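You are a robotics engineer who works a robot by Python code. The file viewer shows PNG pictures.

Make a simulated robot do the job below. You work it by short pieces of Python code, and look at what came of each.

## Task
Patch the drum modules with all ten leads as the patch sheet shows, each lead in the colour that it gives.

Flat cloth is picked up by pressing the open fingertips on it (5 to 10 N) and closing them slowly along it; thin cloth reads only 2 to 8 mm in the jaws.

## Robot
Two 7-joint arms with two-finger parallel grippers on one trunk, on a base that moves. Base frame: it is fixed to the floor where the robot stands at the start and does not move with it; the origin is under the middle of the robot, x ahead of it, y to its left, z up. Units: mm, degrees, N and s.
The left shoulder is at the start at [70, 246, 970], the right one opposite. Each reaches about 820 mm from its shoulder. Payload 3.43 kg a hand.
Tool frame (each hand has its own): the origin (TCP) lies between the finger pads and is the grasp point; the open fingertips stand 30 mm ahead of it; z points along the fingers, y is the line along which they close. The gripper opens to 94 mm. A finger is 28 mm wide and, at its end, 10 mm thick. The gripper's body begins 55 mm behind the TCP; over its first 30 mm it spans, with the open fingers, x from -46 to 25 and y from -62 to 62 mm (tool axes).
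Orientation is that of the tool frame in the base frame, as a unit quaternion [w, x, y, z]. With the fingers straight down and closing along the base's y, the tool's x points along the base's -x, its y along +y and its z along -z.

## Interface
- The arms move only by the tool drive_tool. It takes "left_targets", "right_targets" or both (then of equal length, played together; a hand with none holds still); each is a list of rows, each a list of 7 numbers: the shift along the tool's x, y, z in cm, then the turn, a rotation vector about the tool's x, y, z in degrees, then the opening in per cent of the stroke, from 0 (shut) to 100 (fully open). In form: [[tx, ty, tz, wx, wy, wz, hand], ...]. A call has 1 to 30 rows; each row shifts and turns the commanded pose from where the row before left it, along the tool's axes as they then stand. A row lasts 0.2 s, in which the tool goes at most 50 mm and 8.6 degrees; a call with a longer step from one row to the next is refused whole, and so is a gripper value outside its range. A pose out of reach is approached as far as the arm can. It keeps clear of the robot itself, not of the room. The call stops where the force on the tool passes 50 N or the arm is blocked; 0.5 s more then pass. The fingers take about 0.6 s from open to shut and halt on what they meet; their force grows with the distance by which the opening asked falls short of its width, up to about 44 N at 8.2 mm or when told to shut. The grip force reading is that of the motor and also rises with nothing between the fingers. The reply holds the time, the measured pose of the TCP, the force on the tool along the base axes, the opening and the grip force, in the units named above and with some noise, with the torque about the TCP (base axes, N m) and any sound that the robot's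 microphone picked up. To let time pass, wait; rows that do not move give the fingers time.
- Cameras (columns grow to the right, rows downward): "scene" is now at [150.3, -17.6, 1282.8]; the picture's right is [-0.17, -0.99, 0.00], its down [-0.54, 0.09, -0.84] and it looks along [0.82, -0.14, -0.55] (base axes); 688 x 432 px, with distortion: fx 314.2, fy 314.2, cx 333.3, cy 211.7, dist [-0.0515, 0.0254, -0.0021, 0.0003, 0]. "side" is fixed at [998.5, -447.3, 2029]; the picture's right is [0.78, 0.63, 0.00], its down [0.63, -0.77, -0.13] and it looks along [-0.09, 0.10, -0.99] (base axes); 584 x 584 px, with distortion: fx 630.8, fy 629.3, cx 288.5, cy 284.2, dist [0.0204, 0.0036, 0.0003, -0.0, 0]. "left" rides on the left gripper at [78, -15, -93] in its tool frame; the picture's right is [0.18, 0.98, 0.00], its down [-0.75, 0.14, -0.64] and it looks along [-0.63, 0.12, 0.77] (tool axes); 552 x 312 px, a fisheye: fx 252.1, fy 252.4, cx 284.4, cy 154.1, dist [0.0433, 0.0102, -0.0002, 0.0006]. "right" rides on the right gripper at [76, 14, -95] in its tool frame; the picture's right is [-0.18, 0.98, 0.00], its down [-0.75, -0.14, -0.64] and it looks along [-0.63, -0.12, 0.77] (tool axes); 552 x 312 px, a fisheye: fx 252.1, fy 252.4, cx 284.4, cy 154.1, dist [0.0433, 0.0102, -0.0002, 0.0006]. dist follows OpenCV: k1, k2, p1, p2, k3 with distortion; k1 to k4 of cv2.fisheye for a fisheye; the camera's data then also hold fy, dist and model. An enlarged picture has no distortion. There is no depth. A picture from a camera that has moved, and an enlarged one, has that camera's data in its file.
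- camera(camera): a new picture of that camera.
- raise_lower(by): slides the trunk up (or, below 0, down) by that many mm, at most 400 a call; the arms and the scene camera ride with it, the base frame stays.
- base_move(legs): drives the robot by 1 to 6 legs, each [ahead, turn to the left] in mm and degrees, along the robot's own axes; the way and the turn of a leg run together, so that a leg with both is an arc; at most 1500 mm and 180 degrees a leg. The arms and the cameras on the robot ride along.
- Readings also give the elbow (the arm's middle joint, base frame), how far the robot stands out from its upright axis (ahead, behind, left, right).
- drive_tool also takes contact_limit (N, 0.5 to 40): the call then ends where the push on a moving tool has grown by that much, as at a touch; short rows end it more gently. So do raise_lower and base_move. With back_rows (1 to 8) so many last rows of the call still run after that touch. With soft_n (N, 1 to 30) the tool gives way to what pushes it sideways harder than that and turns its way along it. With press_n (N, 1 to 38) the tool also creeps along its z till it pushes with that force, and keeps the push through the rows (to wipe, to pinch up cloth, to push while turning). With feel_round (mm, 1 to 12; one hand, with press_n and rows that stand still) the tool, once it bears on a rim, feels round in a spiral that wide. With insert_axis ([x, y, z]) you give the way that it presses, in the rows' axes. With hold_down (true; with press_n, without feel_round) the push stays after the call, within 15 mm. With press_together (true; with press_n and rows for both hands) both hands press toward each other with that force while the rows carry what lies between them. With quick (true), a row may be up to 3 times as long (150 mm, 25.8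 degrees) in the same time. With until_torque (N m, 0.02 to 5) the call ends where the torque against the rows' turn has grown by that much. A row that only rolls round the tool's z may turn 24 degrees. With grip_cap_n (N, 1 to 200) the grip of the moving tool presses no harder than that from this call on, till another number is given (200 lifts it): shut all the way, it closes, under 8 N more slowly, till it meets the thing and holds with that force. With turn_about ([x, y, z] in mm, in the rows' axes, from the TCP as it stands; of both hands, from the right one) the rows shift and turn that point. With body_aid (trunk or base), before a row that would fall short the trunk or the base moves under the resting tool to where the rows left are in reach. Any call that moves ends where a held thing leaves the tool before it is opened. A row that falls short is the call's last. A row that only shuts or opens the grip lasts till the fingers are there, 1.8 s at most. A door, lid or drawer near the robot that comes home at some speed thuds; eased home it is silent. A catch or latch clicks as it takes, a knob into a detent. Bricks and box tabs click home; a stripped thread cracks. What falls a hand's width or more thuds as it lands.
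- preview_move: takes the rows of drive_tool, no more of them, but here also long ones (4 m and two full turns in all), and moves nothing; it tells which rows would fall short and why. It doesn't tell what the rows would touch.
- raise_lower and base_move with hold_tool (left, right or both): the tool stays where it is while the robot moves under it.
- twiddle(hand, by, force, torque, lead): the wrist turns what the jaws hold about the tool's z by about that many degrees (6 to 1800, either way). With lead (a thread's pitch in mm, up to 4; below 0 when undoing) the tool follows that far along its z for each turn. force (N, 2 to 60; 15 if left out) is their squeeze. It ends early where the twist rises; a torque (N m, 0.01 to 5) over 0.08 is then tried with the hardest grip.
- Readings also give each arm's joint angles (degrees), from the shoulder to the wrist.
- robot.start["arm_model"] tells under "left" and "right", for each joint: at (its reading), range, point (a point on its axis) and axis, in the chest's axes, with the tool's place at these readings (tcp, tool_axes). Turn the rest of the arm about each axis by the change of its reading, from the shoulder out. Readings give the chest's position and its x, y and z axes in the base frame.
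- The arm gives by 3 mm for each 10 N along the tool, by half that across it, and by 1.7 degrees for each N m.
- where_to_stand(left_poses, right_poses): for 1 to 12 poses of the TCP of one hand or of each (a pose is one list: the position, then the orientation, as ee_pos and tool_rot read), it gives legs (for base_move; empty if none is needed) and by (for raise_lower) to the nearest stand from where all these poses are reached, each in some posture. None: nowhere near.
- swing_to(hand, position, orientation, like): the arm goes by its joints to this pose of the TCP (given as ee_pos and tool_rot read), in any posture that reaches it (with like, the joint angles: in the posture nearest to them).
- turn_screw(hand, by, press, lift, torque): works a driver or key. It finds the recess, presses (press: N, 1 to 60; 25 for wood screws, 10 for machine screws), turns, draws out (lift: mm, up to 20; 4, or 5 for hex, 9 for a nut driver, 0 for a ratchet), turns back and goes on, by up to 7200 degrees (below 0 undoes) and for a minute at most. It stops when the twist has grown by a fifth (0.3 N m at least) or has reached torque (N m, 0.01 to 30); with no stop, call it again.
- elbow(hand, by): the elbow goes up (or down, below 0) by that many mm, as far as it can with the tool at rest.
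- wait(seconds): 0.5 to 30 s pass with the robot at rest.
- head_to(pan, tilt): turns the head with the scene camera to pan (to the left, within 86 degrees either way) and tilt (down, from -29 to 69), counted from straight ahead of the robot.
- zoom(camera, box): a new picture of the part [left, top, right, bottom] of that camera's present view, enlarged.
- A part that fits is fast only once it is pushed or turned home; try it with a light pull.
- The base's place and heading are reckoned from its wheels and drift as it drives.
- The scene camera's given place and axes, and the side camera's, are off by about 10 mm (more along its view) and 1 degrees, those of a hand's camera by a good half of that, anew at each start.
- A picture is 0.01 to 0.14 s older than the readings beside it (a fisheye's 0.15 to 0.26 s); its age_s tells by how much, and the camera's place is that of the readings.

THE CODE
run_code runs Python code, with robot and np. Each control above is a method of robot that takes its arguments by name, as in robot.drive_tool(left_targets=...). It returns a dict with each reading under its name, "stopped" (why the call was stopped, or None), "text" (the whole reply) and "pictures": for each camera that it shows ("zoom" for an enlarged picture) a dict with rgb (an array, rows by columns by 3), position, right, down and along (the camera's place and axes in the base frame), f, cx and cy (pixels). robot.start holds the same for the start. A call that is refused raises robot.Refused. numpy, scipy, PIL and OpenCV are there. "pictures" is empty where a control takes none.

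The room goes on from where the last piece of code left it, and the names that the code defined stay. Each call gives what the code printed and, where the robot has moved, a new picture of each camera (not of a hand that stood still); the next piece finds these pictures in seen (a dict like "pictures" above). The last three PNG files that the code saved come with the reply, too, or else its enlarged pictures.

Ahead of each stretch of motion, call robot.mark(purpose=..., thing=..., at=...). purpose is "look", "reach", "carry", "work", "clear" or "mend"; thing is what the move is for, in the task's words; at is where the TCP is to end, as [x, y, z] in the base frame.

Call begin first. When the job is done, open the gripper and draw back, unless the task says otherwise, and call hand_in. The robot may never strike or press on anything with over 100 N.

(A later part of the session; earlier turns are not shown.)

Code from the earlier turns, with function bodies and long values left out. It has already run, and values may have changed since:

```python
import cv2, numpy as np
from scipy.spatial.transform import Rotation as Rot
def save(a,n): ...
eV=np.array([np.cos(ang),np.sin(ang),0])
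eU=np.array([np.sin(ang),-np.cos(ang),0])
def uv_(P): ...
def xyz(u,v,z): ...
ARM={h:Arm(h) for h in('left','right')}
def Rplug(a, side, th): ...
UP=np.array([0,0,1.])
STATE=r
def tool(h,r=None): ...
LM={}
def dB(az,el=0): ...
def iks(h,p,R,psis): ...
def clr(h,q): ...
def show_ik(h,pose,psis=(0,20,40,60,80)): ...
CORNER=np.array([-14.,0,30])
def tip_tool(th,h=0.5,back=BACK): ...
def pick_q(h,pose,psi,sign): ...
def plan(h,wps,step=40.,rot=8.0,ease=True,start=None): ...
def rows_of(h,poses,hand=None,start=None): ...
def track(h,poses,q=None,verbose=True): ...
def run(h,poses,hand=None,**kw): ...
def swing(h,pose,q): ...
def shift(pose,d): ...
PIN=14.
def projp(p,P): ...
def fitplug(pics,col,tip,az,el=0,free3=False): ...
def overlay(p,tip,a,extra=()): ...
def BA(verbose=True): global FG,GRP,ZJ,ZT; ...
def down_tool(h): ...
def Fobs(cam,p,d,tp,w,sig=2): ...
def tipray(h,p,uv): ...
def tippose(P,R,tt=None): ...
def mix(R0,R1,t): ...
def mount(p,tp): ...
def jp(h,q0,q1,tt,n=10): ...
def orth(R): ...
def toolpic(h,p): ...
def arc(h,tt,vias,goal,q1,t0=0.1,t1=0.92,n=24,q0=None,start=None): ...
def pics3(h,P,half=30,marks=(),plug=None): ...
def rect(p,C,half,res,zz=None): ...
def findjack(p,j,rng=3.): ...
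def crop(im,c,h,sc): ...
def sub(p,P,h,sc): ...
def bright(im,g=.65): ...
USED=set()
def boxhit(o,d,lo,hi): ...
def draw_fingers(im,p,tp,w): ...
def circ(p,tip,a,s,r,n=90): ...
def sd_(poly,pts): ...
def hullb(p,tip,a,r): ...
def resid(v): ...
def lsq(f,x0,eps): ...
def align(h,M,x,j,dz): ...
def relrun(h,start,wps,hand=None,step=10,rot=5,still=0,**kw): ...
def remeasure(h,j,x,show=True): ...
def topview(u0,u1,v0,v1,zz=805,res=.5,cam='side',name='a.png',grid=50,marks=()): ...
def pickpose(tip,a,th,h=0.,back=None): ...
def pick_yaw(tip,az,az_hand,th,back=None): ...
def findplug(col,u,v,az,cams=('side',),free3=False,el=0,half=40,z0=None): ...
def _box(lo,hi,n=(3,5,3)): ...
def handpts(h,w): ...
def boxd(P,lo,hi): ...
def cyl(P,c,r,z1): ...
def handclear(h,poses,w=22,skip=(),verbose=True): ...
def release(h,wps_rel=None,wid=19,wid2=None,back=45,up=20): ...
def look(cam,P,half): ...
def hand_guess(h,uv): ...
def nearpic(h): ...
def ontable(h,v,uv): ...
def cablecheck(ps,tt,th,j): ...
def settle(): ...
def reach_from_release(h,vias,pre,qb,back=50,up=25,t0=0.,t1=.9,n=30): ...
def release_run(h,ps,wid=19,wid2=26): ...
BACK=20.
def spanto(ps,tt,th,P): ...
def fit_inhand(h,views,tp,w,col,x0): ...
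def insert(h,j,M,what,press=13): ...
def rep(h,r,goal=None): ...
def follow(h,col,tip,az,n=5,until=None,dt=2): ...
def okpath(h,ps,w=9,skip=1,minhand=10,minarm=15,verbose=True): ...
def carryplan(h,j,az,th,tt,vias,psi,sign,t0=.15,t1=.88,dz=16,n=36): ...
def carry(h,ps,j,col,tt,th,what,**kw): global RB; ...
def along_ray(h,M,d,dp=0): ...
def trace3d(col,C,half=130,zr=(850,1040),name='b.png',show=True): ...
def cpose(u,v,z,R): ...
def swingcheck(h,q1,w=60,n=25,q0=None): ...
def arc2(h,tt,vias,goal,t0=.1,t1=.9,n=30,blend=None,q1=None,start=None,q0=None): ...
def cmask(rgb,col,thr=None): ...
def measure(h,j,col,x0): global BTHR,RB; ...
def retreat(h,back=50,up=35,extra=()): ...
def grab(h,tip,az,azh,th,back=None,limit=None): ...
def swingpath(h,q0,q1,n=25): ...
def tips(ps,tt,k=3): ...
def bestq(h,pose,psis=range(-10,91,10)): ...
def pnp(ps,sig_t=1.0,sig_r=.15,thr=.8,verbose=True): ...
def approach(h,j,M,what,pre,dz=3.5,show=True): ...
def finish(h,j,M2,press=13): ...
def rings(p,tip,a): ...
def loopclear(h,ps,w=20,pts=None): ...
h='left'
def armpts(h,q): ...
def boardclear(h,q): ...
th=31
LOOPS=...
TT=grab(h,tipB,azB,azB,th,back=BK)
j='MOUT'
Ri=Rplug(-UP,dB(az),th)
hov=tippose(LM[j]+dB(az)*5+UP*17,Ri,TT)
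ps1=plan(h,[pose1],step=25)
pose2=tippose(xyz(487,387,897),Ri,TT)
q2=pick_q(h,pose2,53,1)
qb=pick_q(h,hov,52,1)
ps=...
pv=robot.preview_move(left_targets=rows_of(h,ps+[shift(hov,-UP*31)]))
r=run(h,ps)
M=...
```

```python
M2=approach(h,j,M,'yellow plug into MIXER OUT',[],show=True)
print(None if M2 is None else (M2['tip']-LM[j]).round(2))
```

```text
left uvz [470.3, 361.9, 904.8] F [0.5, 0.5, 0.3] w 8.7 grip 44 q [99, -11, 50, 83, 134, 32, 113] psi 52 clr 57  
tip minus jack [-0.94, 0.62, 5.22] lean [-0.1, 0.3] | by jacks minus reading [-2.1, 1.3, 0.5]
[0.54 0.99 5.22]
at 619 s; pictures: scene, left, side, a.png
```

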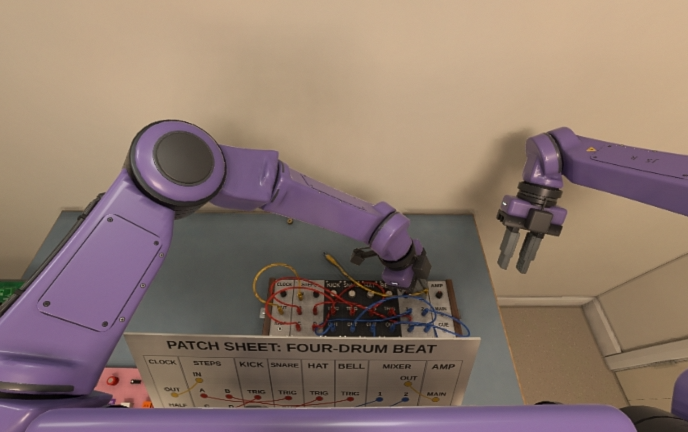

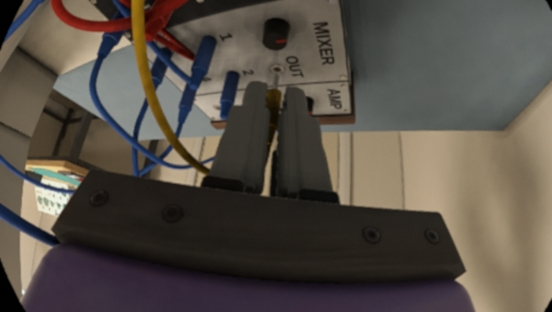

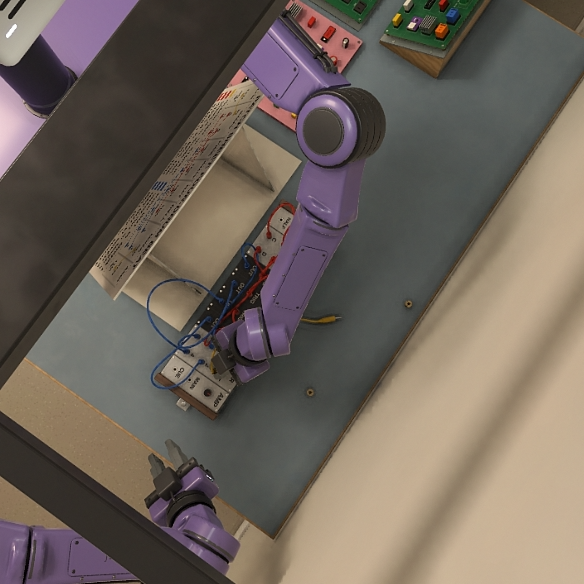

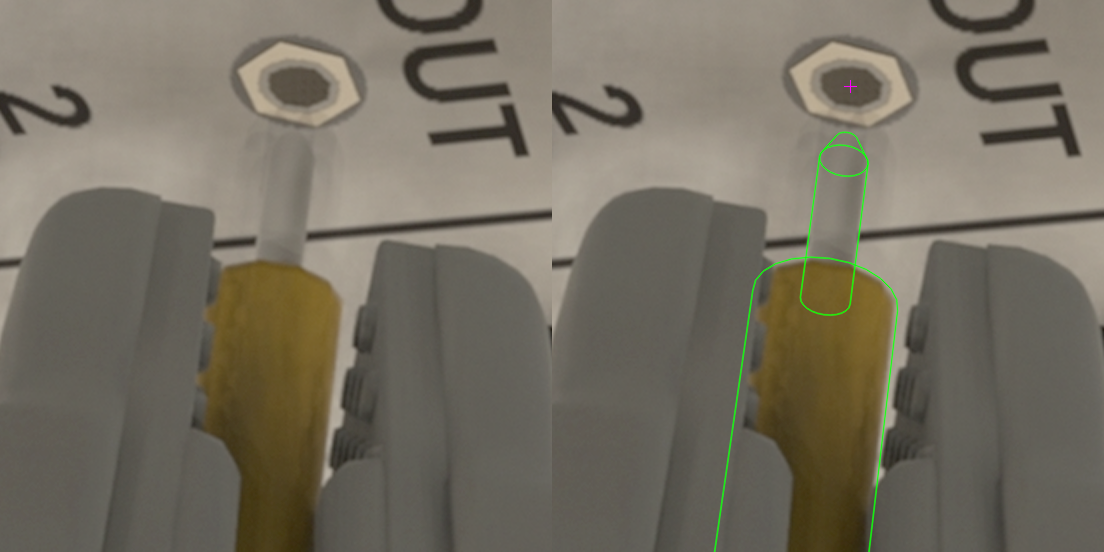

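```python
M2=finish(h,j,M2)
print((M2['tip']-LM[j]).round(2), USED)
```

```text
left uvz [469.6, 361.9, 899.4] F [-0.2, 0.5, 0.0] w 8.7 grip 45 q [98, -11, 50, 82, 134, 32, 112] psi 53 clr 54  
left uvz [468.1, 362.1, 883.9] F [0.0, -0.5, 1.0] w 8.7 grip 44 q [94, -9, 50, 82, 133, 30, 111] psi 55 clr 46 ['the left tool went since the first touch: [0.1, 1.8, -6.8]', 'heard: snap', 'stopped in row 3 (left hand): it sank and bears again, or is held from two sides; the commanded pose is now th'] STOPPED
624.6
no jacks
tip minus jack [1.06, -2.01, -12.55] lean [2.1, -0.7] | by jacks minus reading [-0.0, -0.9, 2.6]
[ -1.92  -1.22 -12.55] {'A', 'M3', 'M4', 'SO', 'KO', 'D', 'IN', 'BO', 'M1', 'HO', 'BT', 'C', 'ST', 'CLK', 'B', 'M2', 'HT', 'KT'}
at 625 s; pictures: scene, left, side, a.png
```

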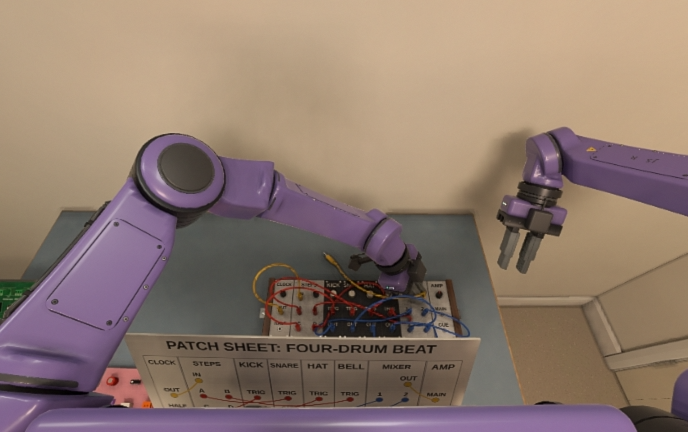

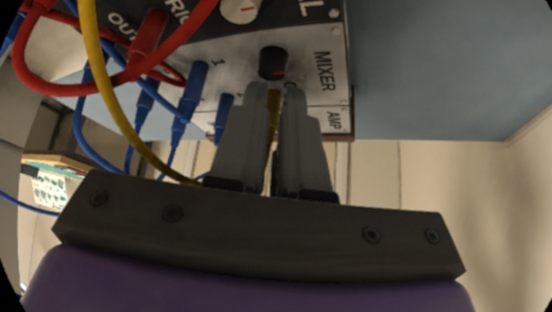

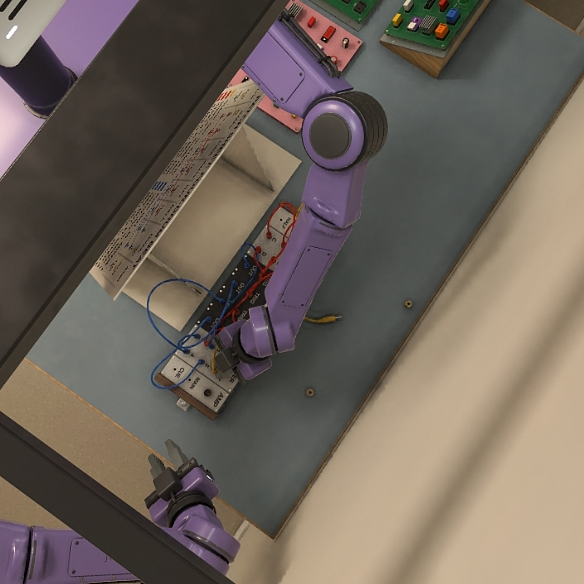

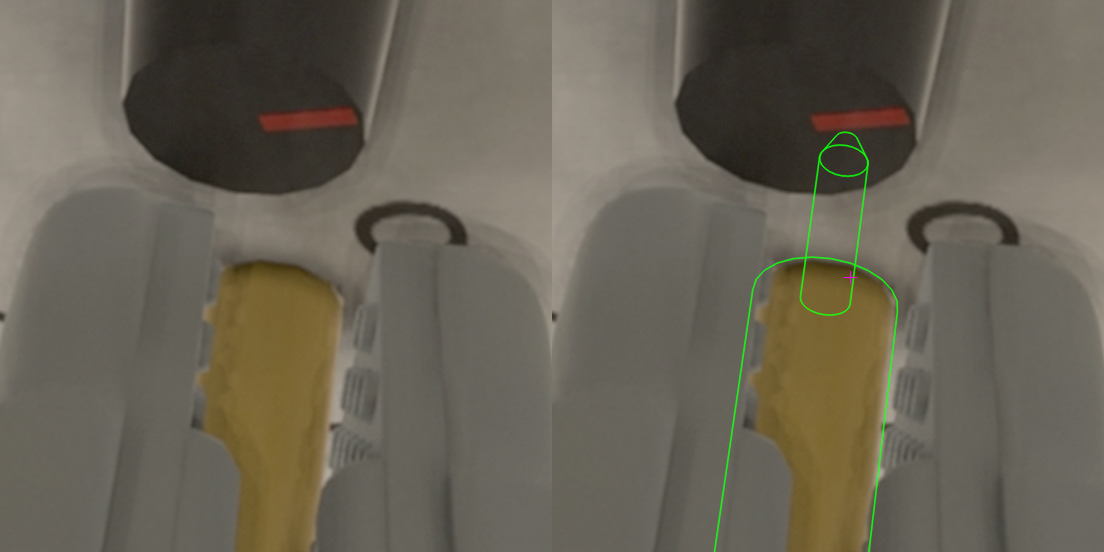

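```python
USED.add('MOUT')
a=look('scene',xyz(430,380,880),170); b=look('side',xyz(430,380,880),170)
save(bright(a['rgb']),'a.png'); save(bright(b['rgb']),'b.png')
print({k:(np.array(v).shape) for k,v in LOOPS.items()} if isinstance(LOOPS,dict) else len(LOOPS))
```

```text
11
at 625 s; pictures: a.png, b.png
```

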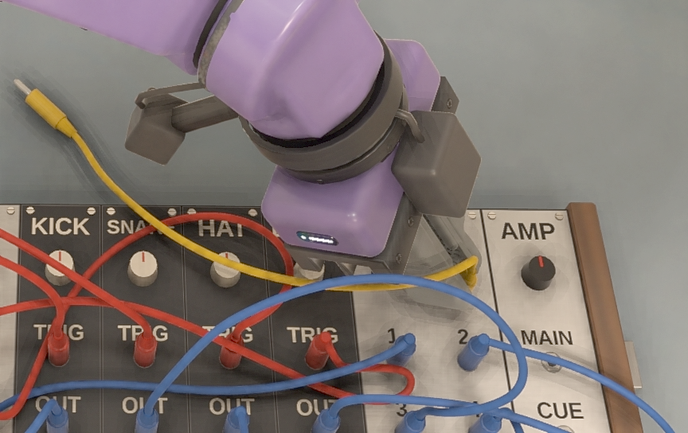

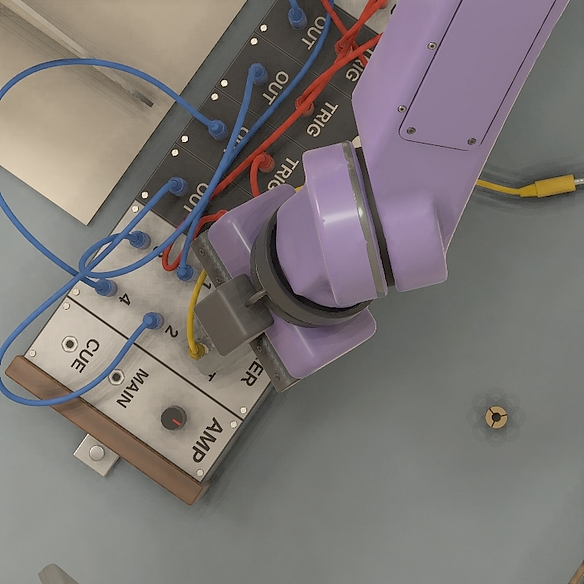

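```python
p,R=tool(h);print(uv_(p).round(),uv_(p-R[:,2]*100).round()-uv_(p).round(), np.round(LOOPS).tolist())
g0=(p,R)
wp=[(p-R[:,2]*14+UP*3,R),(p-R[:,2]*45+UP*10+eV*3,R)]
ps1=plan(h,wp,step=16)
goal=(xyz(40,400,1030),R)
psr=ps1+arc2(h,np.zeros(3),[xyz(400,395,975),xyz(250,410,1030)],goal,n=11,start=ps1[-1])
okpath(h,psr,w=17,skip=0,minhand=1)
loopclear(h,psr,20)
print([uv_(x[0]).round().tolist() for x in psr])
print(max(np.linalg.norm(psr[i+1][0]-psr[i][0]) for i in range(len(psr)-1)))
```

```text
[468. 362. 884.] [-50.  22.  84.] [[178.0, 345.0, 928.0], [190.0, 366.0, 935.0], [215.0, 372.0, 935.0], [255.0, 358.0, 932.0], [135.0, 350.0, 950.0], [150.0, 375.0, 972.0], [190.0, 382.0, 972.0], [430.0, 322.0, 982.0], [400.0, 316.0, 970.0], [480.0, 315.0, 955.0], [402.0, 350.0, 890.0]]
OK rows 16 arm clr 48 limit margin 15 (joint,row) (2, 0) step 7 end q [133, 66, 30, 112, 114, 75, 64] psi 66 hand [(2, 'fing', 'knob', 0), (3, 'fing', 'MOUT', 0), (9, 'fing', 'case', 0), (11, 'fing', 'M2', 0), (19, 'fing', 'M1', 0)]
loop gaps [84, 70, 65, 59, 62, 36, 33, 12, 14, 31, 33]
[[465.0, 363.0, 890.0], [459.0, 366.0, 902.0], [454.0, 369.0, 914.0], [448.0, 373.0, 926.0], [446.0, 375.0, 932.0], [427.0, 386.0, 953.0], [404.0, 394.0, 972.0], [374.0, 398.0, 990.0], [338.0, 402.0, 1008.0], [297.0, 406.0, 1023.0], [256.0, 409.0, 1030.0], [216.0, 412.0, 1030.0], [174.0, 411.0, 1030.0], [131.0, 409.0, 1030.0], [86.0, 405.0, 1030.0], [40.0, 400.0, 1030.0]]
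46.25172457268799
at 625 s; pictures: none, as the robot has not moved
```

```python
robot.mark(purpose='clear',thing='yellow plug in MIXER OUT',at=psr[-1][0].round().tolist())
r=release_run(h,psr,wid=17,wid2=40)
settle()
topview(200,600,280,600,res=.5,cam='side',name='a.png')
a=look('scene',xyz(420,390,860),200); save(bright(a['rgb']),'b.png')
```

```text
left uvz [39.0, 399.7, 1030.3] F [-1.0, -0.6, -0.5] w 37.3 grip 0 q [135, 64, 27, 112, 116, 74, 63] psi 64 clr 110 err [-1.0, -0.3, 0.3] 0.3deg
at 630 s; pictures: scene, left, side, a.png, b.png
```

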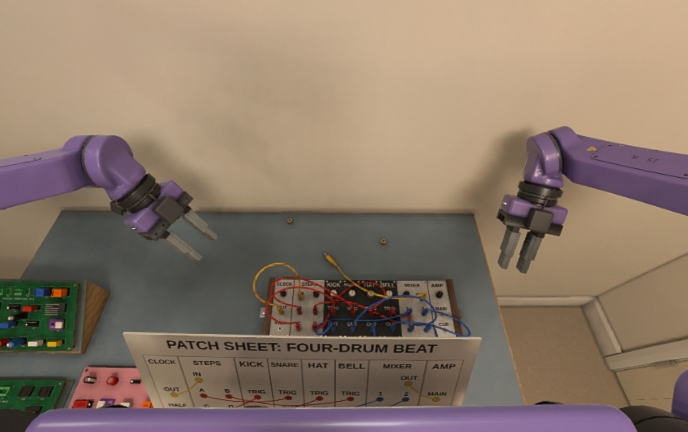

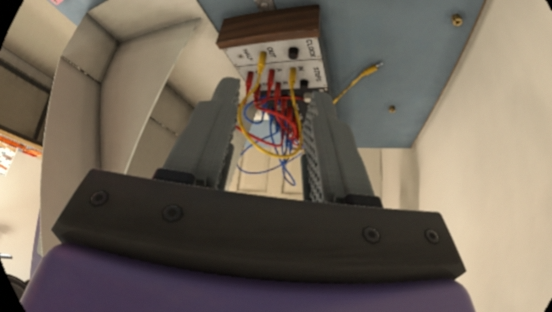

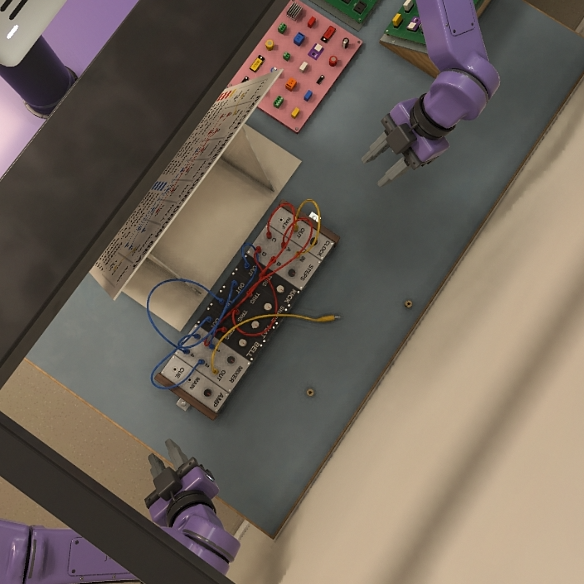

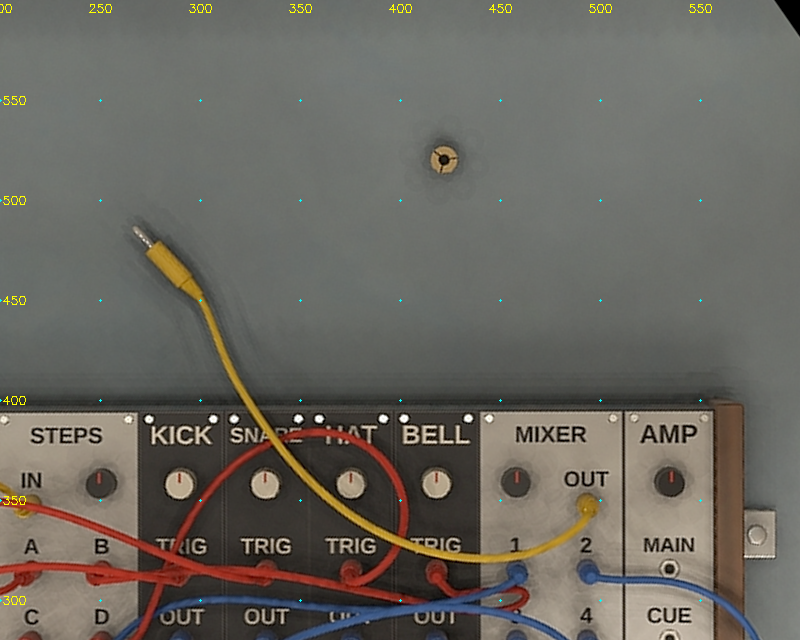

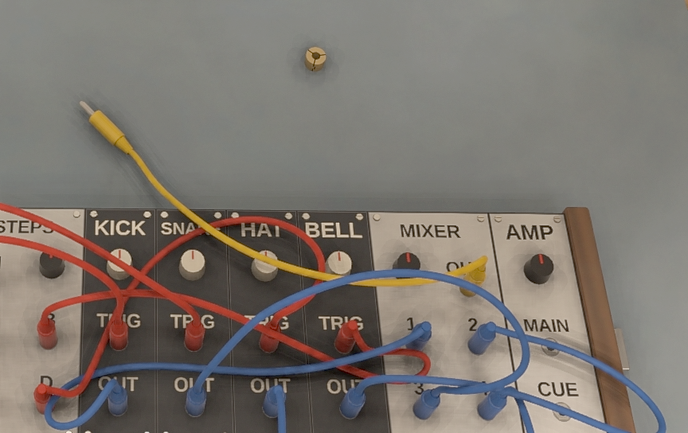

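```python
res=findplug('Y',267,487,-43,cams=('side','scene'))
print(uv_(res[0]).round(1),res[1:])
```

```text
plug Y tip [266.1, 487.2, 803.8] az -43.6 el 0.0 misfit 0.040
[266.1 487.2 803.8] (np.float64(-43.628018580624186), np.float64(0.0))
at 630 s; pictures: a.png
```

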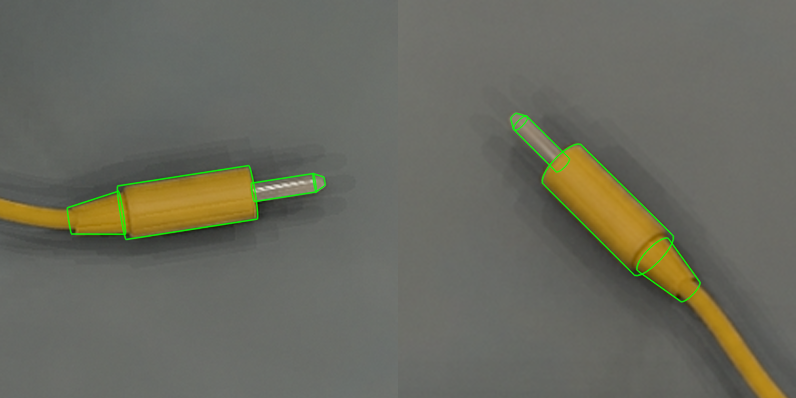

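```python
tip,azp,_=res;h='right'
for azh in(-60,-66,-72,-78,-84):
  for th_ in(33,37,41,45):
    pk=pick_yaw(tip,azp,azh,th_,18.5)
    hc=handclear(h,[pk],24,verbose=False)
    S=[(ps_,q) for ps_,q in iks(h,*pk,np.arange(20,120,4)) if q[0]>0]
    best=[]
    for sg in(1,-1):
        c=[(min(clr(h,q),60)+min(np.minimum(q-ARM[h].lim[:,0],ARM[h].lim[:,1]-q).min(),15)*2,ps_,q) for ps_,q in S if np.sign(q[5])==sg]
        if c:
            b=max(c,key=lambda x:x[0]);best.append((int(b[1]),b[2].round().astype(int).tolist(),round(clr(h,b[2])),round(np.minimum(b[2]-ARM[h].lim[:,0],ARM[h].lim[:,1]-b[2]).min())))
    print(azh,th_,hc[:3],best)
print(ARM[h].lim)
```

```text
-60 33 [(0, 'body', 'case', 0), (0, 'body', 'knob', 0), (0, 'wrist', 'case', 0)] [(116, [30, 40, 107, 99, 34, 19, -3], 45, 40), (80, [67, 37, 62, 99, 149, -18, -70], 45, 15)]
-60 37 [(0, 'body', 'case', 0), (0, 'body', 'knob', 0), (6, 'fing', 'case', 0)] [(116, [32, 39, 106, 100, 32, 26, -2], 57, 41), (60, [83, 26, 42, 100, 148, -26, -46], 57, 16)]
-60 41 [(0, 'body', 'case', 0), (3, 'body', 'knob', 0), (10, 'fing', 'case', 0)] [(20, [101, -3, 16, 100, -54, 43, 155], 68, 17), (24, [100, 0, 18, 100, 148, -41, -7], 68, 16)]
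-60 45 [(0, 'body', 'case', 0), (7, 'body', 'knob', 0), (13, 'fing', 'case', 0)] [(20, [103, -4, 17, 100, -49, 37, 156], 75, 16), (88, [64, 36, 71, 100, -146, -25, -131], 79, 18)]
-66 33 [(0, 'body', 'case', 0), (1, 'body', 'knob', 0), (2, 'wrist', 'case', 0)] [(116, [29, 39, 109, 97, 60, 21, -32], 45, 38), (80, [66, 38, 64, 97, 134, -9, -64], 45, 30)]
-66 37 [(0, 'body', 'case', 0), (6, 'body', 'knob', 0), (10, 'fing', 'case', 0)] [(116, [32, 39, 108, 98, 51, 27, -25], 57, 39), (72, [75, 34, 55, 98, 147, -12, -67], 57, 17)]
-66 41 [(0, 'body', 'case', 0), (6, 'body', 'knob', 0), (13, 'fing', 'case', 0)] [(28, [99, 4, 20, 98, -63, 35, 156], 68, 16), (20, [101, -2, 16, 98, 137, -40, 2], 68, 21)]
-66 45 [(5, 'body', 'case', 0), (7, 'body', 'knob', 0), (16, 'fing', 'case', 0)] [(28, [100, 3, 21, 98, -58, 29, 156], 78, 16), (20, [102, -3, 16, 98, 137, -35, 0], 76, 20)]
-72 33 [(0, 'body', 'case', 0), (1, 'body', 'knob', 0), (5, 'wrist', 'case', 0)] [(116, [30, 38, 111, 94, 77, 27, -54], 45, 36), (72, [72, 35, 57, 94, 78, -9, -6], 45, 50)]
-72 37 [(0, 'body', 'case', 0), (7, 'body', 'knob', 0), (12, 'wrist', 'case', 0)] [(116, [32, 38, 110, 95, 66, 31, -45], 57, 37), (76, [71, 36, 61, 95, 149, -1, -81], 57, 15)]
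-72 41 [(0, 'body', 'case', 0), (15, 'body', 'knob', 0), (18, 'fing', 'case', 0)] [(48, [91, 20, 35, 96, -75, 17, 156], 68, 16), (20, [100, 0, 16, 96, 123, -38, 8], 68, 23)]
-72 45 [(5, 'body', 'case', 0), (14, 'body', 'knob', 0), (20, 'fing', 'case', 0)] [(44, [94, 16, 32, 96, -67, 15, 155], 79, 17), (20, [102, -2, 16, 96, 123, -33, 7], 76, 21)]
-78 33 [(0, 'body', 'case', 0), (11, 'wrist', 'case', 0), (14, 'body', 'knob', 0)] [(116, [31, 37, 112, 90, 86, 34, -70], 45, 35), (56, [82, 27, 42, 90, 71, -21, 15], 45, 50)]
-78 37 [(0, 'body', 'case', 0), (15, 'body', 'knob', 0), (19, 'wrist', 'case', 0)] [(116, [33, 37, 111, 92, 76, 36, -60], 57, 36), (52, [87, 23, 39, 92, 77, -18, 12], 57, 46)]
-78 41 [(0, 'body', 'case', 0), (18, 'body', 'knob', 0), (23, 'fing', 'case', 0)] [(60, [84, 27, 46, 93, -132, 7, -155], 68, 17), (20, [100, 1, 16, 93, 110, -37, 15], 68, 24)]
-78 45 [(5, 'body', 'case', 0), (22, 'body', 'knob', 0), (24, 'fing', 'case', 0)] [(56, [88, 23, 42, 93, -129, 4, -152], 79, 20), (20, [101, -1, 16, 93, 108, -32, 16], 76, 22)]
-84 33 [(0, 'body', 'case', 0), (19, 'body', 'table', 0), (19, 'wrist', 'case', 0)] [(112, [36, 37, 108, 87, 95, 38, -81], 45, 39), (48, [86, 22, 36, 87, 64, -29, 28], 45, 45)]
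-84 37 [(0, 'body', 'case', 0), (24, 'body', 'knob', 0), (25, 'wrist', 'case', 0)] [(112, [38, 36, 107, 88, 86, 40, -72], 57, 40), (44, [90, 18, 33, 88, 68, -26, 27], 57, 41)]
-84 41 [(0, 'body', 'case', 0), (25, 'body', 'knob', 0), (28, 'fing', 'case', 0)] [(48, [90, 20, 36, 89, -134, 18, -155], 68, 17), (20, [99, 1, 16, 89, 97, -38, 24], 68, 24)]
-84 45 [(5, 'body', 'case', 0), (28, 'body', 'knob', 0), (29, 'fing', 'case', 0)] [(44, [93, 16, 33, 90, -131, 15, -152], 79, 20), (20, [101, 0, 16, 90, 94, -33, 25], 75, 23)]
[[ -66.  170.]
 [ -23.  147.]
 [-147.  147.]
 [   2.  144.]
 [-164.  164.]
 [-164.  164.]
 [-172.  172.]]
at 630 s; pictures: none, as the robot has not moved
```

```python
Q=trace3d('Y',xyz(420,380,880),half=140,zr=(800,1000),name='b.png')
for u0 in range(300,510,15):
    s=Q[(Q[:,0]>=u0)&(Q[:,0]<u0+15)]
    if len(s): print(u0,len(s),np.median(s,0).round(),s[:,2].min(),s[:,2].max())
```

```text
300 111 [308. 436. 816.] 800.0 834.0
315 90 [322. 408. 838.] 822.0 852.0
330 145 [338. 388. 854.] 840.0 870.0
345 112 [352. 372. 869.] 854.0 882.0
360 83 [366. 360. 880.] 870.0 892.0
375 77 [384. 348. 890.] 880.0 900.0
390 81 [398. 342. 898.] 890.0 908.0
405 8 [411. 337. 904.] 898.0 908.0
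420 29 [428. 334. 908.] 904.0 914.0
435 33 [440. 334. 910.] 906.0 914.0
450 5 [452. 334. 910.] 906.0 912.0
465 51 [476. 342. 908.] 878.0 916.0
480 319 [488. 352. 876.] 832.0 908.0
at 630 s; pictures: b.png, a.png
```

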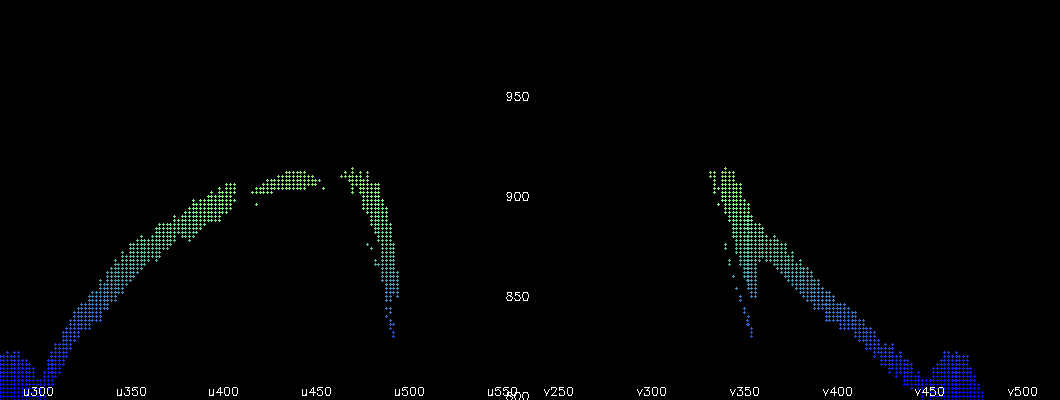

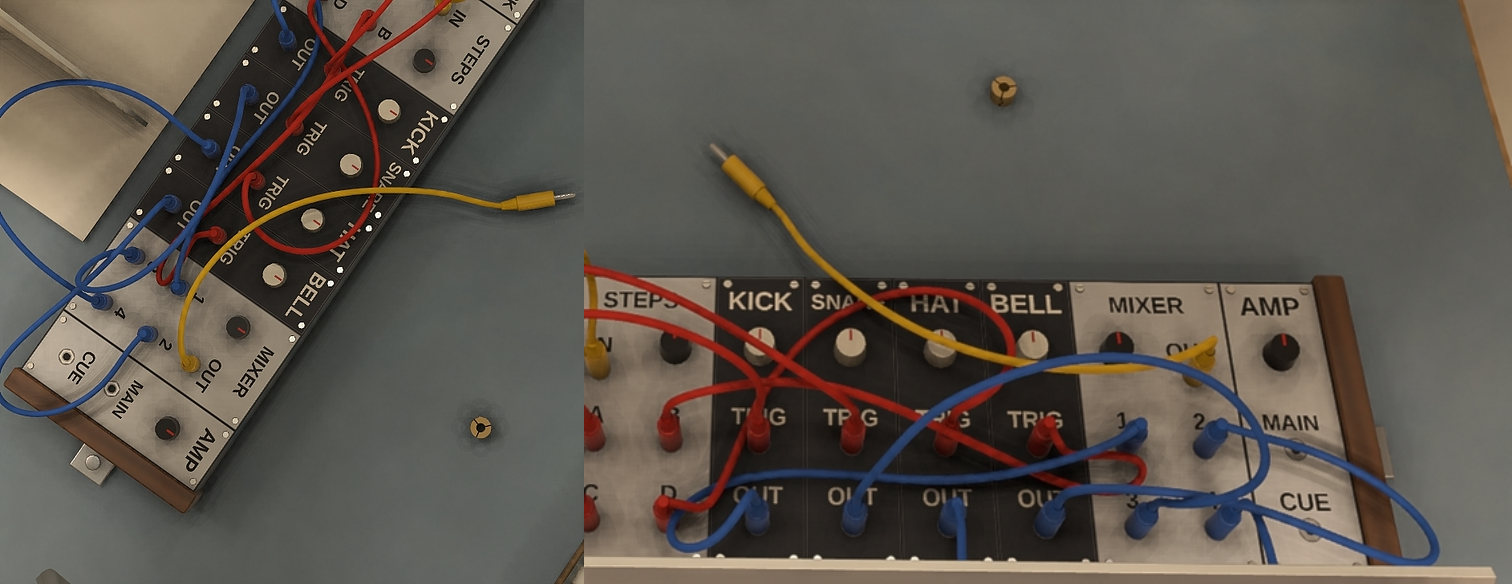

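```python
print(CORNER,BACK,PIN)
ims=[]
for hh,cam in(('left','scene'),('left','side'),('right','scene'),('right','side')):
    p,R=tool(hh);v=look(cam,p-R[:,2]*60,110);im=bright(v['rgb'],.8).copy()
    C=np.array([[x,y,z] for x in(-46,25) for y in(-62,62) for z in(-55,-85)],float);u=projp(v,p+C@R.T)
    for a in range(8):
        for b in range(a):
            if (C[a]!=C[b]).sum()==1: cv2.line(im,tuple(u[a].round().astype(int).tolist()),tuple(u[b].round().astype(int).tolist()),(0,255,0) if (C[a][0]>0 and C[b][0]>0) else (255,0,0) if (C[a][0]<0 and C[b][0]<0) else (255,255,0),1)
    ims.append(cv2.resize(im,(int(im.shape[1]*500/im.shape[0]),500)))
save(np.hstack(ims[:2]),'a.png');save(np.hstack(ims[2:]),'b.png')
```

```text
[-14.   0.  30.] 20.0 14.0
at 630 s; pictures: a.png, b.png
```

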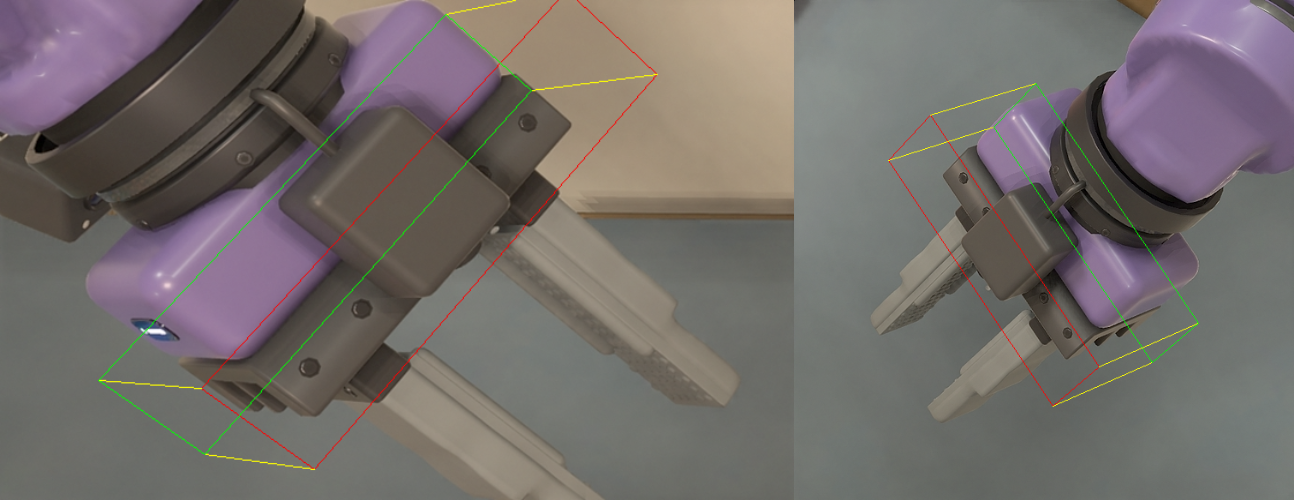

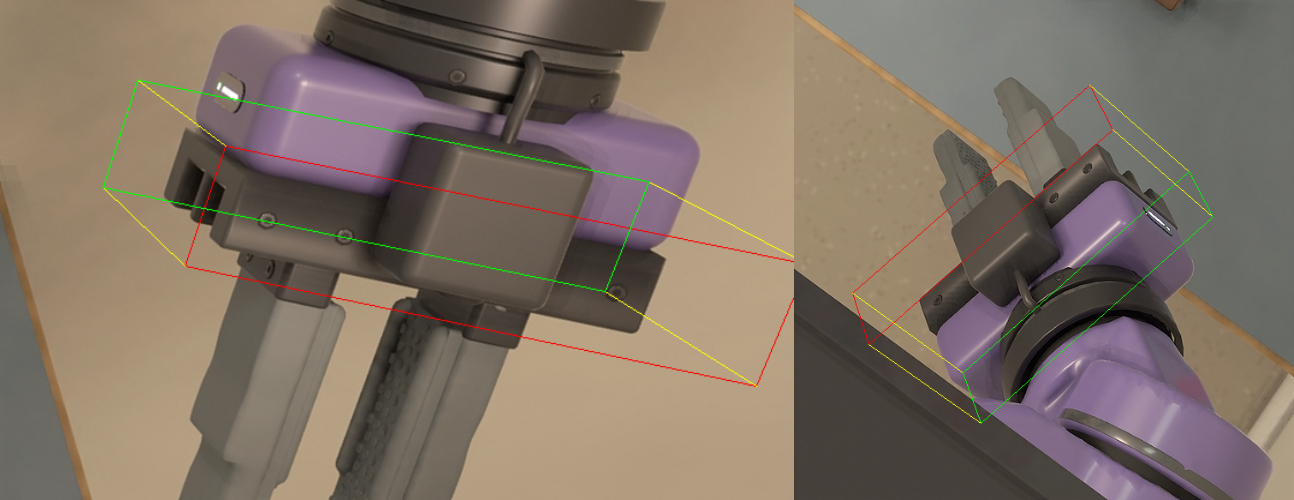

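```python
YC=np.array([[308,436,816],[315,422,826],[322,408,838],[330,398,846],[338,388,854],[345,380,862],[352,372,869],[366,360,880]],float)
def dense(h,w):
    return np.r_[_box([-23,-58,-100],[23,58,-55],(10,24,10)),_box([-46,-20,-95],[-25,20,-55],(5,9,9)),_box([-14,w/2,-55],[14,w/2+13,30],(7,3,18)),_box([-14,-w/2-13,-55],[14,-w/2,30],(7,3,18))]
def cablegap(pose,w=24,C=YC):
    P=uv_(pose[0]+dense(h,w)@pose[1].T);return np.linalg.norm(P[:,None]-C[None],axis=2).min(0).round().astype(int).tolist()
for azh in(-66,-72,-78):
  for th_,bk in((44,19),(47,20),(50,21),(53,22)):
    pk=pick_yaw(tip,azp,azh,th_,bk)
    print(azh,th_,handclear(h,[pk],24,verbose=False)[:3],cablegap(pk))
for th_,bk in((47,20),(50,21)):
    pk=pick_yaw(tip,azp,-74,th_,bk);print('pick',th_);show_ik(h,pk,np.arange(0,130,12))
for th_,bk in((47,23),(50,24)):
  tt=tip_tool(th_,0,bk)[0]
  for a_ in(0,10,20,30,45,60,75):
    g=tippose(LM['MAIN']-UP*14,Rplug(-UP,dB(a_),th_),tt)
    S=[(ps_,q) for ps_,q in iks(h,*g,np.arange(0,120,6)) if q[0]>0]
    c=[(min(clr(h,q),60)+min(np.minimum(q-ARM[h].lim[:,0],ARM[h].lim[:,1]-q).min(),15)*2,ps_,q) for ps_,q in S if q[5]>0]
    b=max(c,key=lambda x:x[0]) if c else None
    print(th_,a_,handclear(h,[g],9,verbose=False)[:4],None if b is None else (int(b[1]),b[2].round().astype(int).tolist(),round(clr(h,b[2]))))
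```

```text
-66 44 [(4, 'body', 'case', 0), (6, 'body', 'knob', 0), (15, 'fing', 'case', 0)] [9, 10, 15, 8, 5, 6, 8, 14]
-66 47 [(6, 'body', 'case', 0), (8, 'body', 'knob', 0), (17, 'fing', 'case', 0)] [10, 12, 17, 11, 9, 11, 13, 19]
-66 50 [(9, 'body', 'case', 0), (11, 'body', 'knob', 0), (18, 'fing', 'case', 0)] [11, 13, 19, 14, 13, 15, 18, 25]
-66 53 [(9, 'body', 'case', 0), (15, 'body', 'knob', 0), (19, 'fing', 'case', 0)] [12, 15, 20, 17, 17, 20, 23, 31]
-72 44 [(4, 'body', 'case', 0), (14, 'body', 'knob', 0), (19, 'fing', 'case', 0)] [8, 10, 18, 11, 3, 4, 9, 17]
-72 47 [(7, 'body', 'case', 0), (14, 'body', 'knob', 0), (20, 'fing', 'case', 0)] [8, 11, 19, 12, 6, 7, 12, 20]
-72 50 [(11, 'body', 'case', 0), (15, 'body', 'knob', 0), (21, 'fing', 'case', 0)] [9, 12, 20, 14, 9, 11, 16, 25]
-72 53 [(14, 'body', 'case', 0), (17, 'body', 'knob', 0), (21, 'fing', 'case', 0)] [10, 13, 21, 17, 13, 15, 20, 29]
-78 44 [(4, 'body', 'case', 0), (21, 'body', 'knob', 0), (24, 'fing', 'case', 0)] [7, 11, 22, 15, 6, 11, 18, 26]
-78 47 [(7, 'body', 'case', 0), (21, 'body', 'knob', 0), (24, 'fing', 'case', 0)] [8, 11, 22, 16, 5, 11, 17, 27]
-78 50 [(11, 'body', 'case', 0), (20, 'body', 'knob', 0), (24, 'fing', 'case', 0)] [8, 12, 22, 17, 7, 12, 18, 29]
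-78 53 [(14, 'body', 'case', 0), (20, 'body', 'knob', 0), (24, 'fing', 'case', 0)] [9, 13, 23, 18, 10, 14, 20, 31]
pick 47
  psi 0 [105, -17, 5, 96, 128, -45, 24] clear 72
  psi 12 [104, -8, 12, 96, 121, -36, 15] clear 75
  psi 24 [102, 1, 19, 96, 116, -27, 6] clear 78
  psi 36 [98, 10, 27, 96, 113, -17, -4] clear 81
  psi 36 [98, 10, 27, 96, -76, 17, 167] clear 81
  psi 48 [93, 18, 36, 96, 117, -8, -22] clear 84
  psi 48 [93, 18, 36, 96, -67, 8, 154] clear 84
  psi 60 [86, 25, 45, 96, -155, -3, -121] clear 84
  psi 60 [86, 25, 45, 96, 23, 3, 57] clear 84
  psi 72 [78, 31, 57, 96, 66, 11, 2] clear 84
  psi 84 [68, 35, 70, 96, 67, 20, -13] clear 84
  psi 96 [56, 37, 84, 96, 62, 29, -22] clear 84
  psi 108 [45, 37, 98, 96, -103, -38, 169] clear 84
  psi 108 [45, 37, 98, 96, 57, 38, -31] clear 84
  psi 120 [33, 35, 113, 96, -105, -47, 165] clear 84
  psi 120 [33, 35, 113, 96, 50, 47, -39] clear 84
pick 50
  psi 0 [107, -18, 5, 96, 125, -40, 25] clear 74
  psi 12 [105, -9, 12, 96, 120, -31, 16] clear 77
  psi 24 [103, 0, 20, 96, 115, -22, 6] clear 79
  psi 36 [99, 9, 27, 96, 115, -13, -7] clear 82
  psi 36 [99, 9, 27, 96, -72, 13, 166] clear 82
  psi 48 [94, 17, 36, 96, 138, -5, -43] clear 84
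  psi 48 [94, 17, 36, 96, -45, 5, 135] clear 84
  psi 60 [87, 24, 46, 96, -123, -7, -150] clear 86
  psi 60 [87, 24, 46, 96, 53, 7, 27] clear 86
  psi 72 [79, 30, 57, 96, -107, -15, -171] clear 88
  psi 72 [79, 30, 57, 96, 66, 15, 1] clear 88
  psi 84 [69, 34, 69, 96, 64, 24, -11] clear 89
  psi 96 [58, 36, 83, 96, 59, 33, -20] clear 89
  psi 108 [46, 36, 98, 96, 53, 42, -29] clear 90
  psi 120 [35, 34, 112, 96, -106, -51, 170] clear 89
  psi 120 [35, 34, 112, 96, 47, 51, -37] clear 89
47 0 [(0, 'fing', 'case', 0), (3, 'fing', 'knob', 0), (15, 'fing', 'MOUT', 0), (20, 'fing', 'M2', 0)] (12, [108, 8, 8, 92, 147, 77, -12], 95)
47 10 [(0, 'fing', 'case', 0), (2, 'fing', 'knob', 0), (20, 'fing', 'M2', 0), (22, 'fing', 'MOUT', 0)] (18, [108, 17, 11, 92, 146, 76, -5], 100)
47 20 [(0, 'fing', 'case', 0), (2, 'fing', 'knob', 0), (20, 'fing', 'M2', 0), (24, 'fing', 'MOUT', 0)] (24, [108, 25, 13, 93, 145, 75, 2], 106)
47 30 [(0, 'fing', 'case', 0), (2, 'fing', 'knob', 0), (20, 'fing', 'M2', 0), (27, 'fing', 'MOUT', 0)] (30, [108, 34, 16, 95, 143, 72, 9], 111)
47 45 [(0, 'fing', 'case', 0), (4, 'fing', 'knob', 0), (22, 'fing', 'M2', 0)] (36, [109, 45, 17, 100, 145, 65, 20], 115)
47 60 [(0, 'fing', 'case', 0), (13, 'fing', 'knob', 0), (25, 'fing', 'M2', 0)] (42, [112, 56, 16, 105, 145, 57, 30], 116)
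47 75 [(0, 'fing', 'case', 0), (18, 'fing', 'knob', 0), (29, 'fing', 'M2', 0)] (0, [116, 25, -12, 111, -149, 57, -12], 111)
50 0 [(0, 'fing', 'case', 0), (3, 'fing', 'knob', 0), (15, 'fing', 'MOUT', 0), (20, 'fing', 'M2', 0)] (12, [106, 8, 8, 89, 146, 82, -14], 90)
50 10 [(0, 'fing', 'case', 0), (2, 'fing', 'knob', 0), (20, 'fing', 'M2', 0), (22, 'fing', 'MOUT', 0)] (18, [106, 17, 11, 89, 145, 81, -8], 93)
50 20 [(0, 'fing', 'case', 0), (1, 'fing', 'knob', 0), (20, 'fing', 'M2', 0), (24, 'fing', 'MOUT', 0)] (24, [106, 25, 14, 91, 144, 79, -1], 101)
50 30 [(0, 'fing', 'case', 0), (1, 'fing', 'knob', 0), (20, 'fing', 'M2', 0), (27, 'fing', 'MOUT', 0)] (30, [106, 34, 17, 93, 143, 76, 7], 110)
50 45 [(0, 'fing', 'case', 0), (3, 'fing', 'knob', 0), (22, 'fing', 'M2', 0)] (36, [107, 45, 18, 97, 145, 69, 16], 113)
50 60 [(0, 'fing', 'case', 0), (13, 'fing', 'knob', 0), (25, 'fing', 'M2', 0)] (42, [109, 56, 18, 102, 146, 61, 27], 113)
50 75 [(0, 'fing', 'case', 0), (18, 'fing', 'knob', 0), (29, 'fing', 'M2', 0)] (48, [113, 67, 15, 109, 147, 51, 37], 113)
at 630 s; pictures: none, as the robot has not moved
```

```python
h='right';azh=-70;th=46.5;bk=20
pk=pick_yaw(tip,azp,azh,th,bk);pre=shift(pk,UP*20)
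print(handclear(h,[pk],24,verbose=False),cablegap(pk))
q1=pick_q(h,pre,82,1);print(q1.round(),STATE[h+'_joint angles'],uv_(tool(h)[0]).round(),uv_(pre[0]).round())
LOOPS=np.array([[178,345,928],[190,366,935],[215,372,935],[255,358,932],[430,322,982],[400,316,970],[480,315,955],[402,350,890],[366,360,880],[398,342,898],[440,334,910],[476,342,910]],float)
for t1,bl in((.6,.5),(.75,.5),(.75,.3),(.85,.5)):
    ps=arc2(h,np.zeros(3),[xyz(500,440,990),xyz(380,462,945),pre[0]+UP*35+eU*14],pre,t0=0,t1=t1,n=22,blend=bl,q1=q1)
    okpath(h,ps,w=24,skip=0);loopclear(h,ps,24)
    print('max rot',max(np.degrees(Rot.from_matrix(ps[i][1].T@ps[i+1][1]).magnitude()) for i in range(len(ps)-1)))
```

```text
[(7, 'body', 'case', 0), (11, 'body', 'knob', 0), (19, 'fing', 'case', 0)] [9, 11, 18, 11, 6, 7, 11, 18]
[ 72.  36.  67. 100.  52.  20.   8.] [114.5, 61.2, 41.1, 96.0, 88.1, 115.0, -1.2] [ 639.  387. 1000.] [299. 459. 852.]
OK rows 22 arm clr 76 limit margin 22 (joint,row) (4, 9) step 10 end q [71, 37, 68, 100, 52, 21, 6] psi 83 hand [(18, 'body', 'case', 21), (18, 'body', 'knob', 21), (25, 'fing', 'case', 21)]
loop gaps [131, 114, 89, 60, 39, 48, 69, 50, 28, 49, 62, 64]
max rot 10.927012471249496
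OK rows 22 arm clr 74 limit margin 26 (joint,row) (4, 11) step 8 end q [71, 37, 68, 100, 52, 21, 6] psi 83 hand [(18, 'body', 'case', 21), (18, 'body', 'knob', 21), (25, 'fing', 'case', 21)]
loop gaps [131, 114, 89, 60, 39, 48, 69, 50, 28, 49, 62, 64]
max rot 8.756435699796253
OK rows 22 arm clr 74 limit margin 27 (joint,row) (4, 11) step 8 end q [71, 37, 68, 100, 52, 21, 6] psi 83 hand [(18, 'body', 'case', 21), (18, 'body', 'knob', 21), (25, 'fing', 'case', 21)]
loop gaps [131, 114, 89, 60, 39, 48, 69, 50, 28, 49, 62, 64]
max rot 8.67363083755124
OK rows 22 arm clr 72 limit margin 29 (joint,row) (4, 12) step 7 end q [72, 36, 66, 100, 52, 20, 8] psi 82 hand [(18, 'body', 'case', 21), (18, 'body', 'knob', 21), (25, 'fing', 'case', 21)]
loop gaps [131, 114, 89, 60, 39, 48, 69, 50, 28, 49, 62, 64]
max rot 7.727153834671529
at 630 s; pictures: none, as the robot has not moved
```

```python
pv=robot.preview_move(right_targets=rows_of(h,ps,26));print(pv['text'][:300])
if 'fall short' not in pv['text'] or 'No row' in pv['text'] or 'no row' in pv['text']:
    robot.mark(purpose='reach',thing='free plug of the yellow MIXER OUT lead',at=pk[0].round().tolist())
    r=run(h,ps,26);settle()
    res=findplug('Y',*uv_(tip)[:2],azp,cams=(h,))
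```

```text
every row is in reach
right uvz [299.2, 459.1, 853.1] F [0.4, -0.8, 0.0] w 24.3 grip 0 q [74, 36, 65, 101, 50, 19, 12] psi 80 clr 94 err [0.0, 0.5, 1.2] 0.4deg  
plug Y tip [265.6, 487.0, 803.8] az -43.2 el 0.0 misfit 0.044
at 636 s; pictures: scene, right, side, a.png
```

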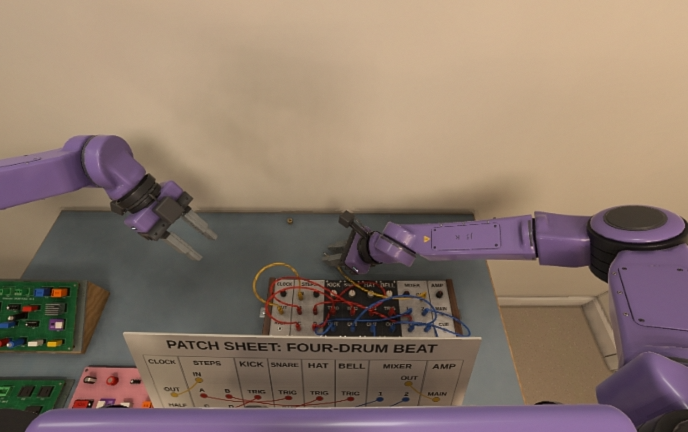

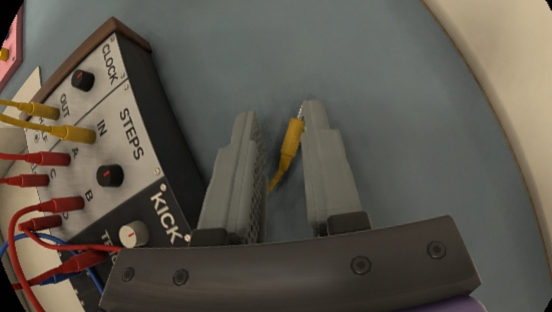

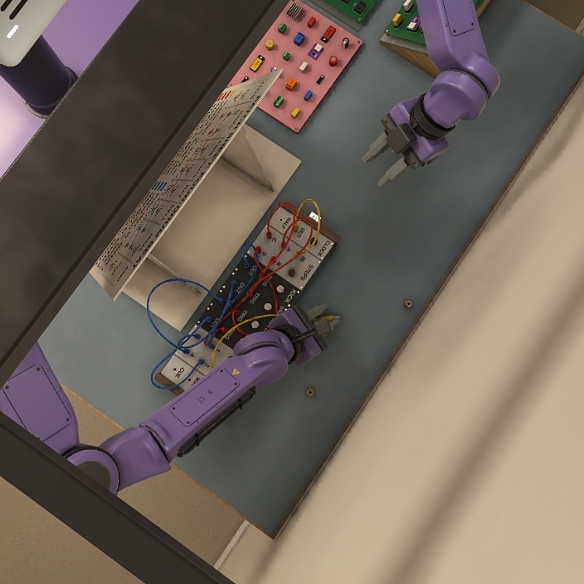

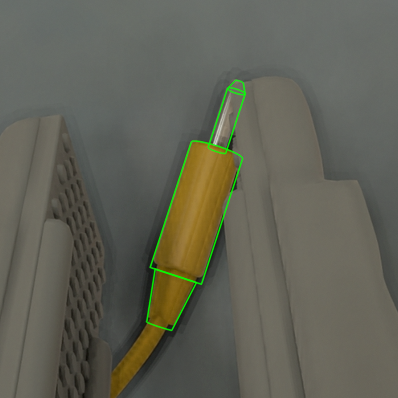

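```python
tip,azp,_=res
TT=grab(h,tip,azp,azh,th,bk,6)
print(TT)
```

```text
hand clearance (mm, part, thing, row): [(7, 'body', 'case', 0), (11, 'body', 'knob', 0), (18, 'fing', 'case', 0)]
right uvz [299.9, 459.0, 832.6] F [-0.5, 0.0, -0.4] w 24.3 grip 0 q [72, 34, 64, 98, 50, 17, 11] psi 80 clr 85  
right uvz [299.0, 458.7, 832.4] F [-0.1, 0.0, 2.9] w 8.5 grip 44 q [72, 34, 64, 97, 50, 16, 11] psi 80 clr 83  
corner [289.7 462.8 801.2] grip 43.8
[14.10450149  0.         49.77718372]
at 640 s; pictures: scene, right, side, a.png
```

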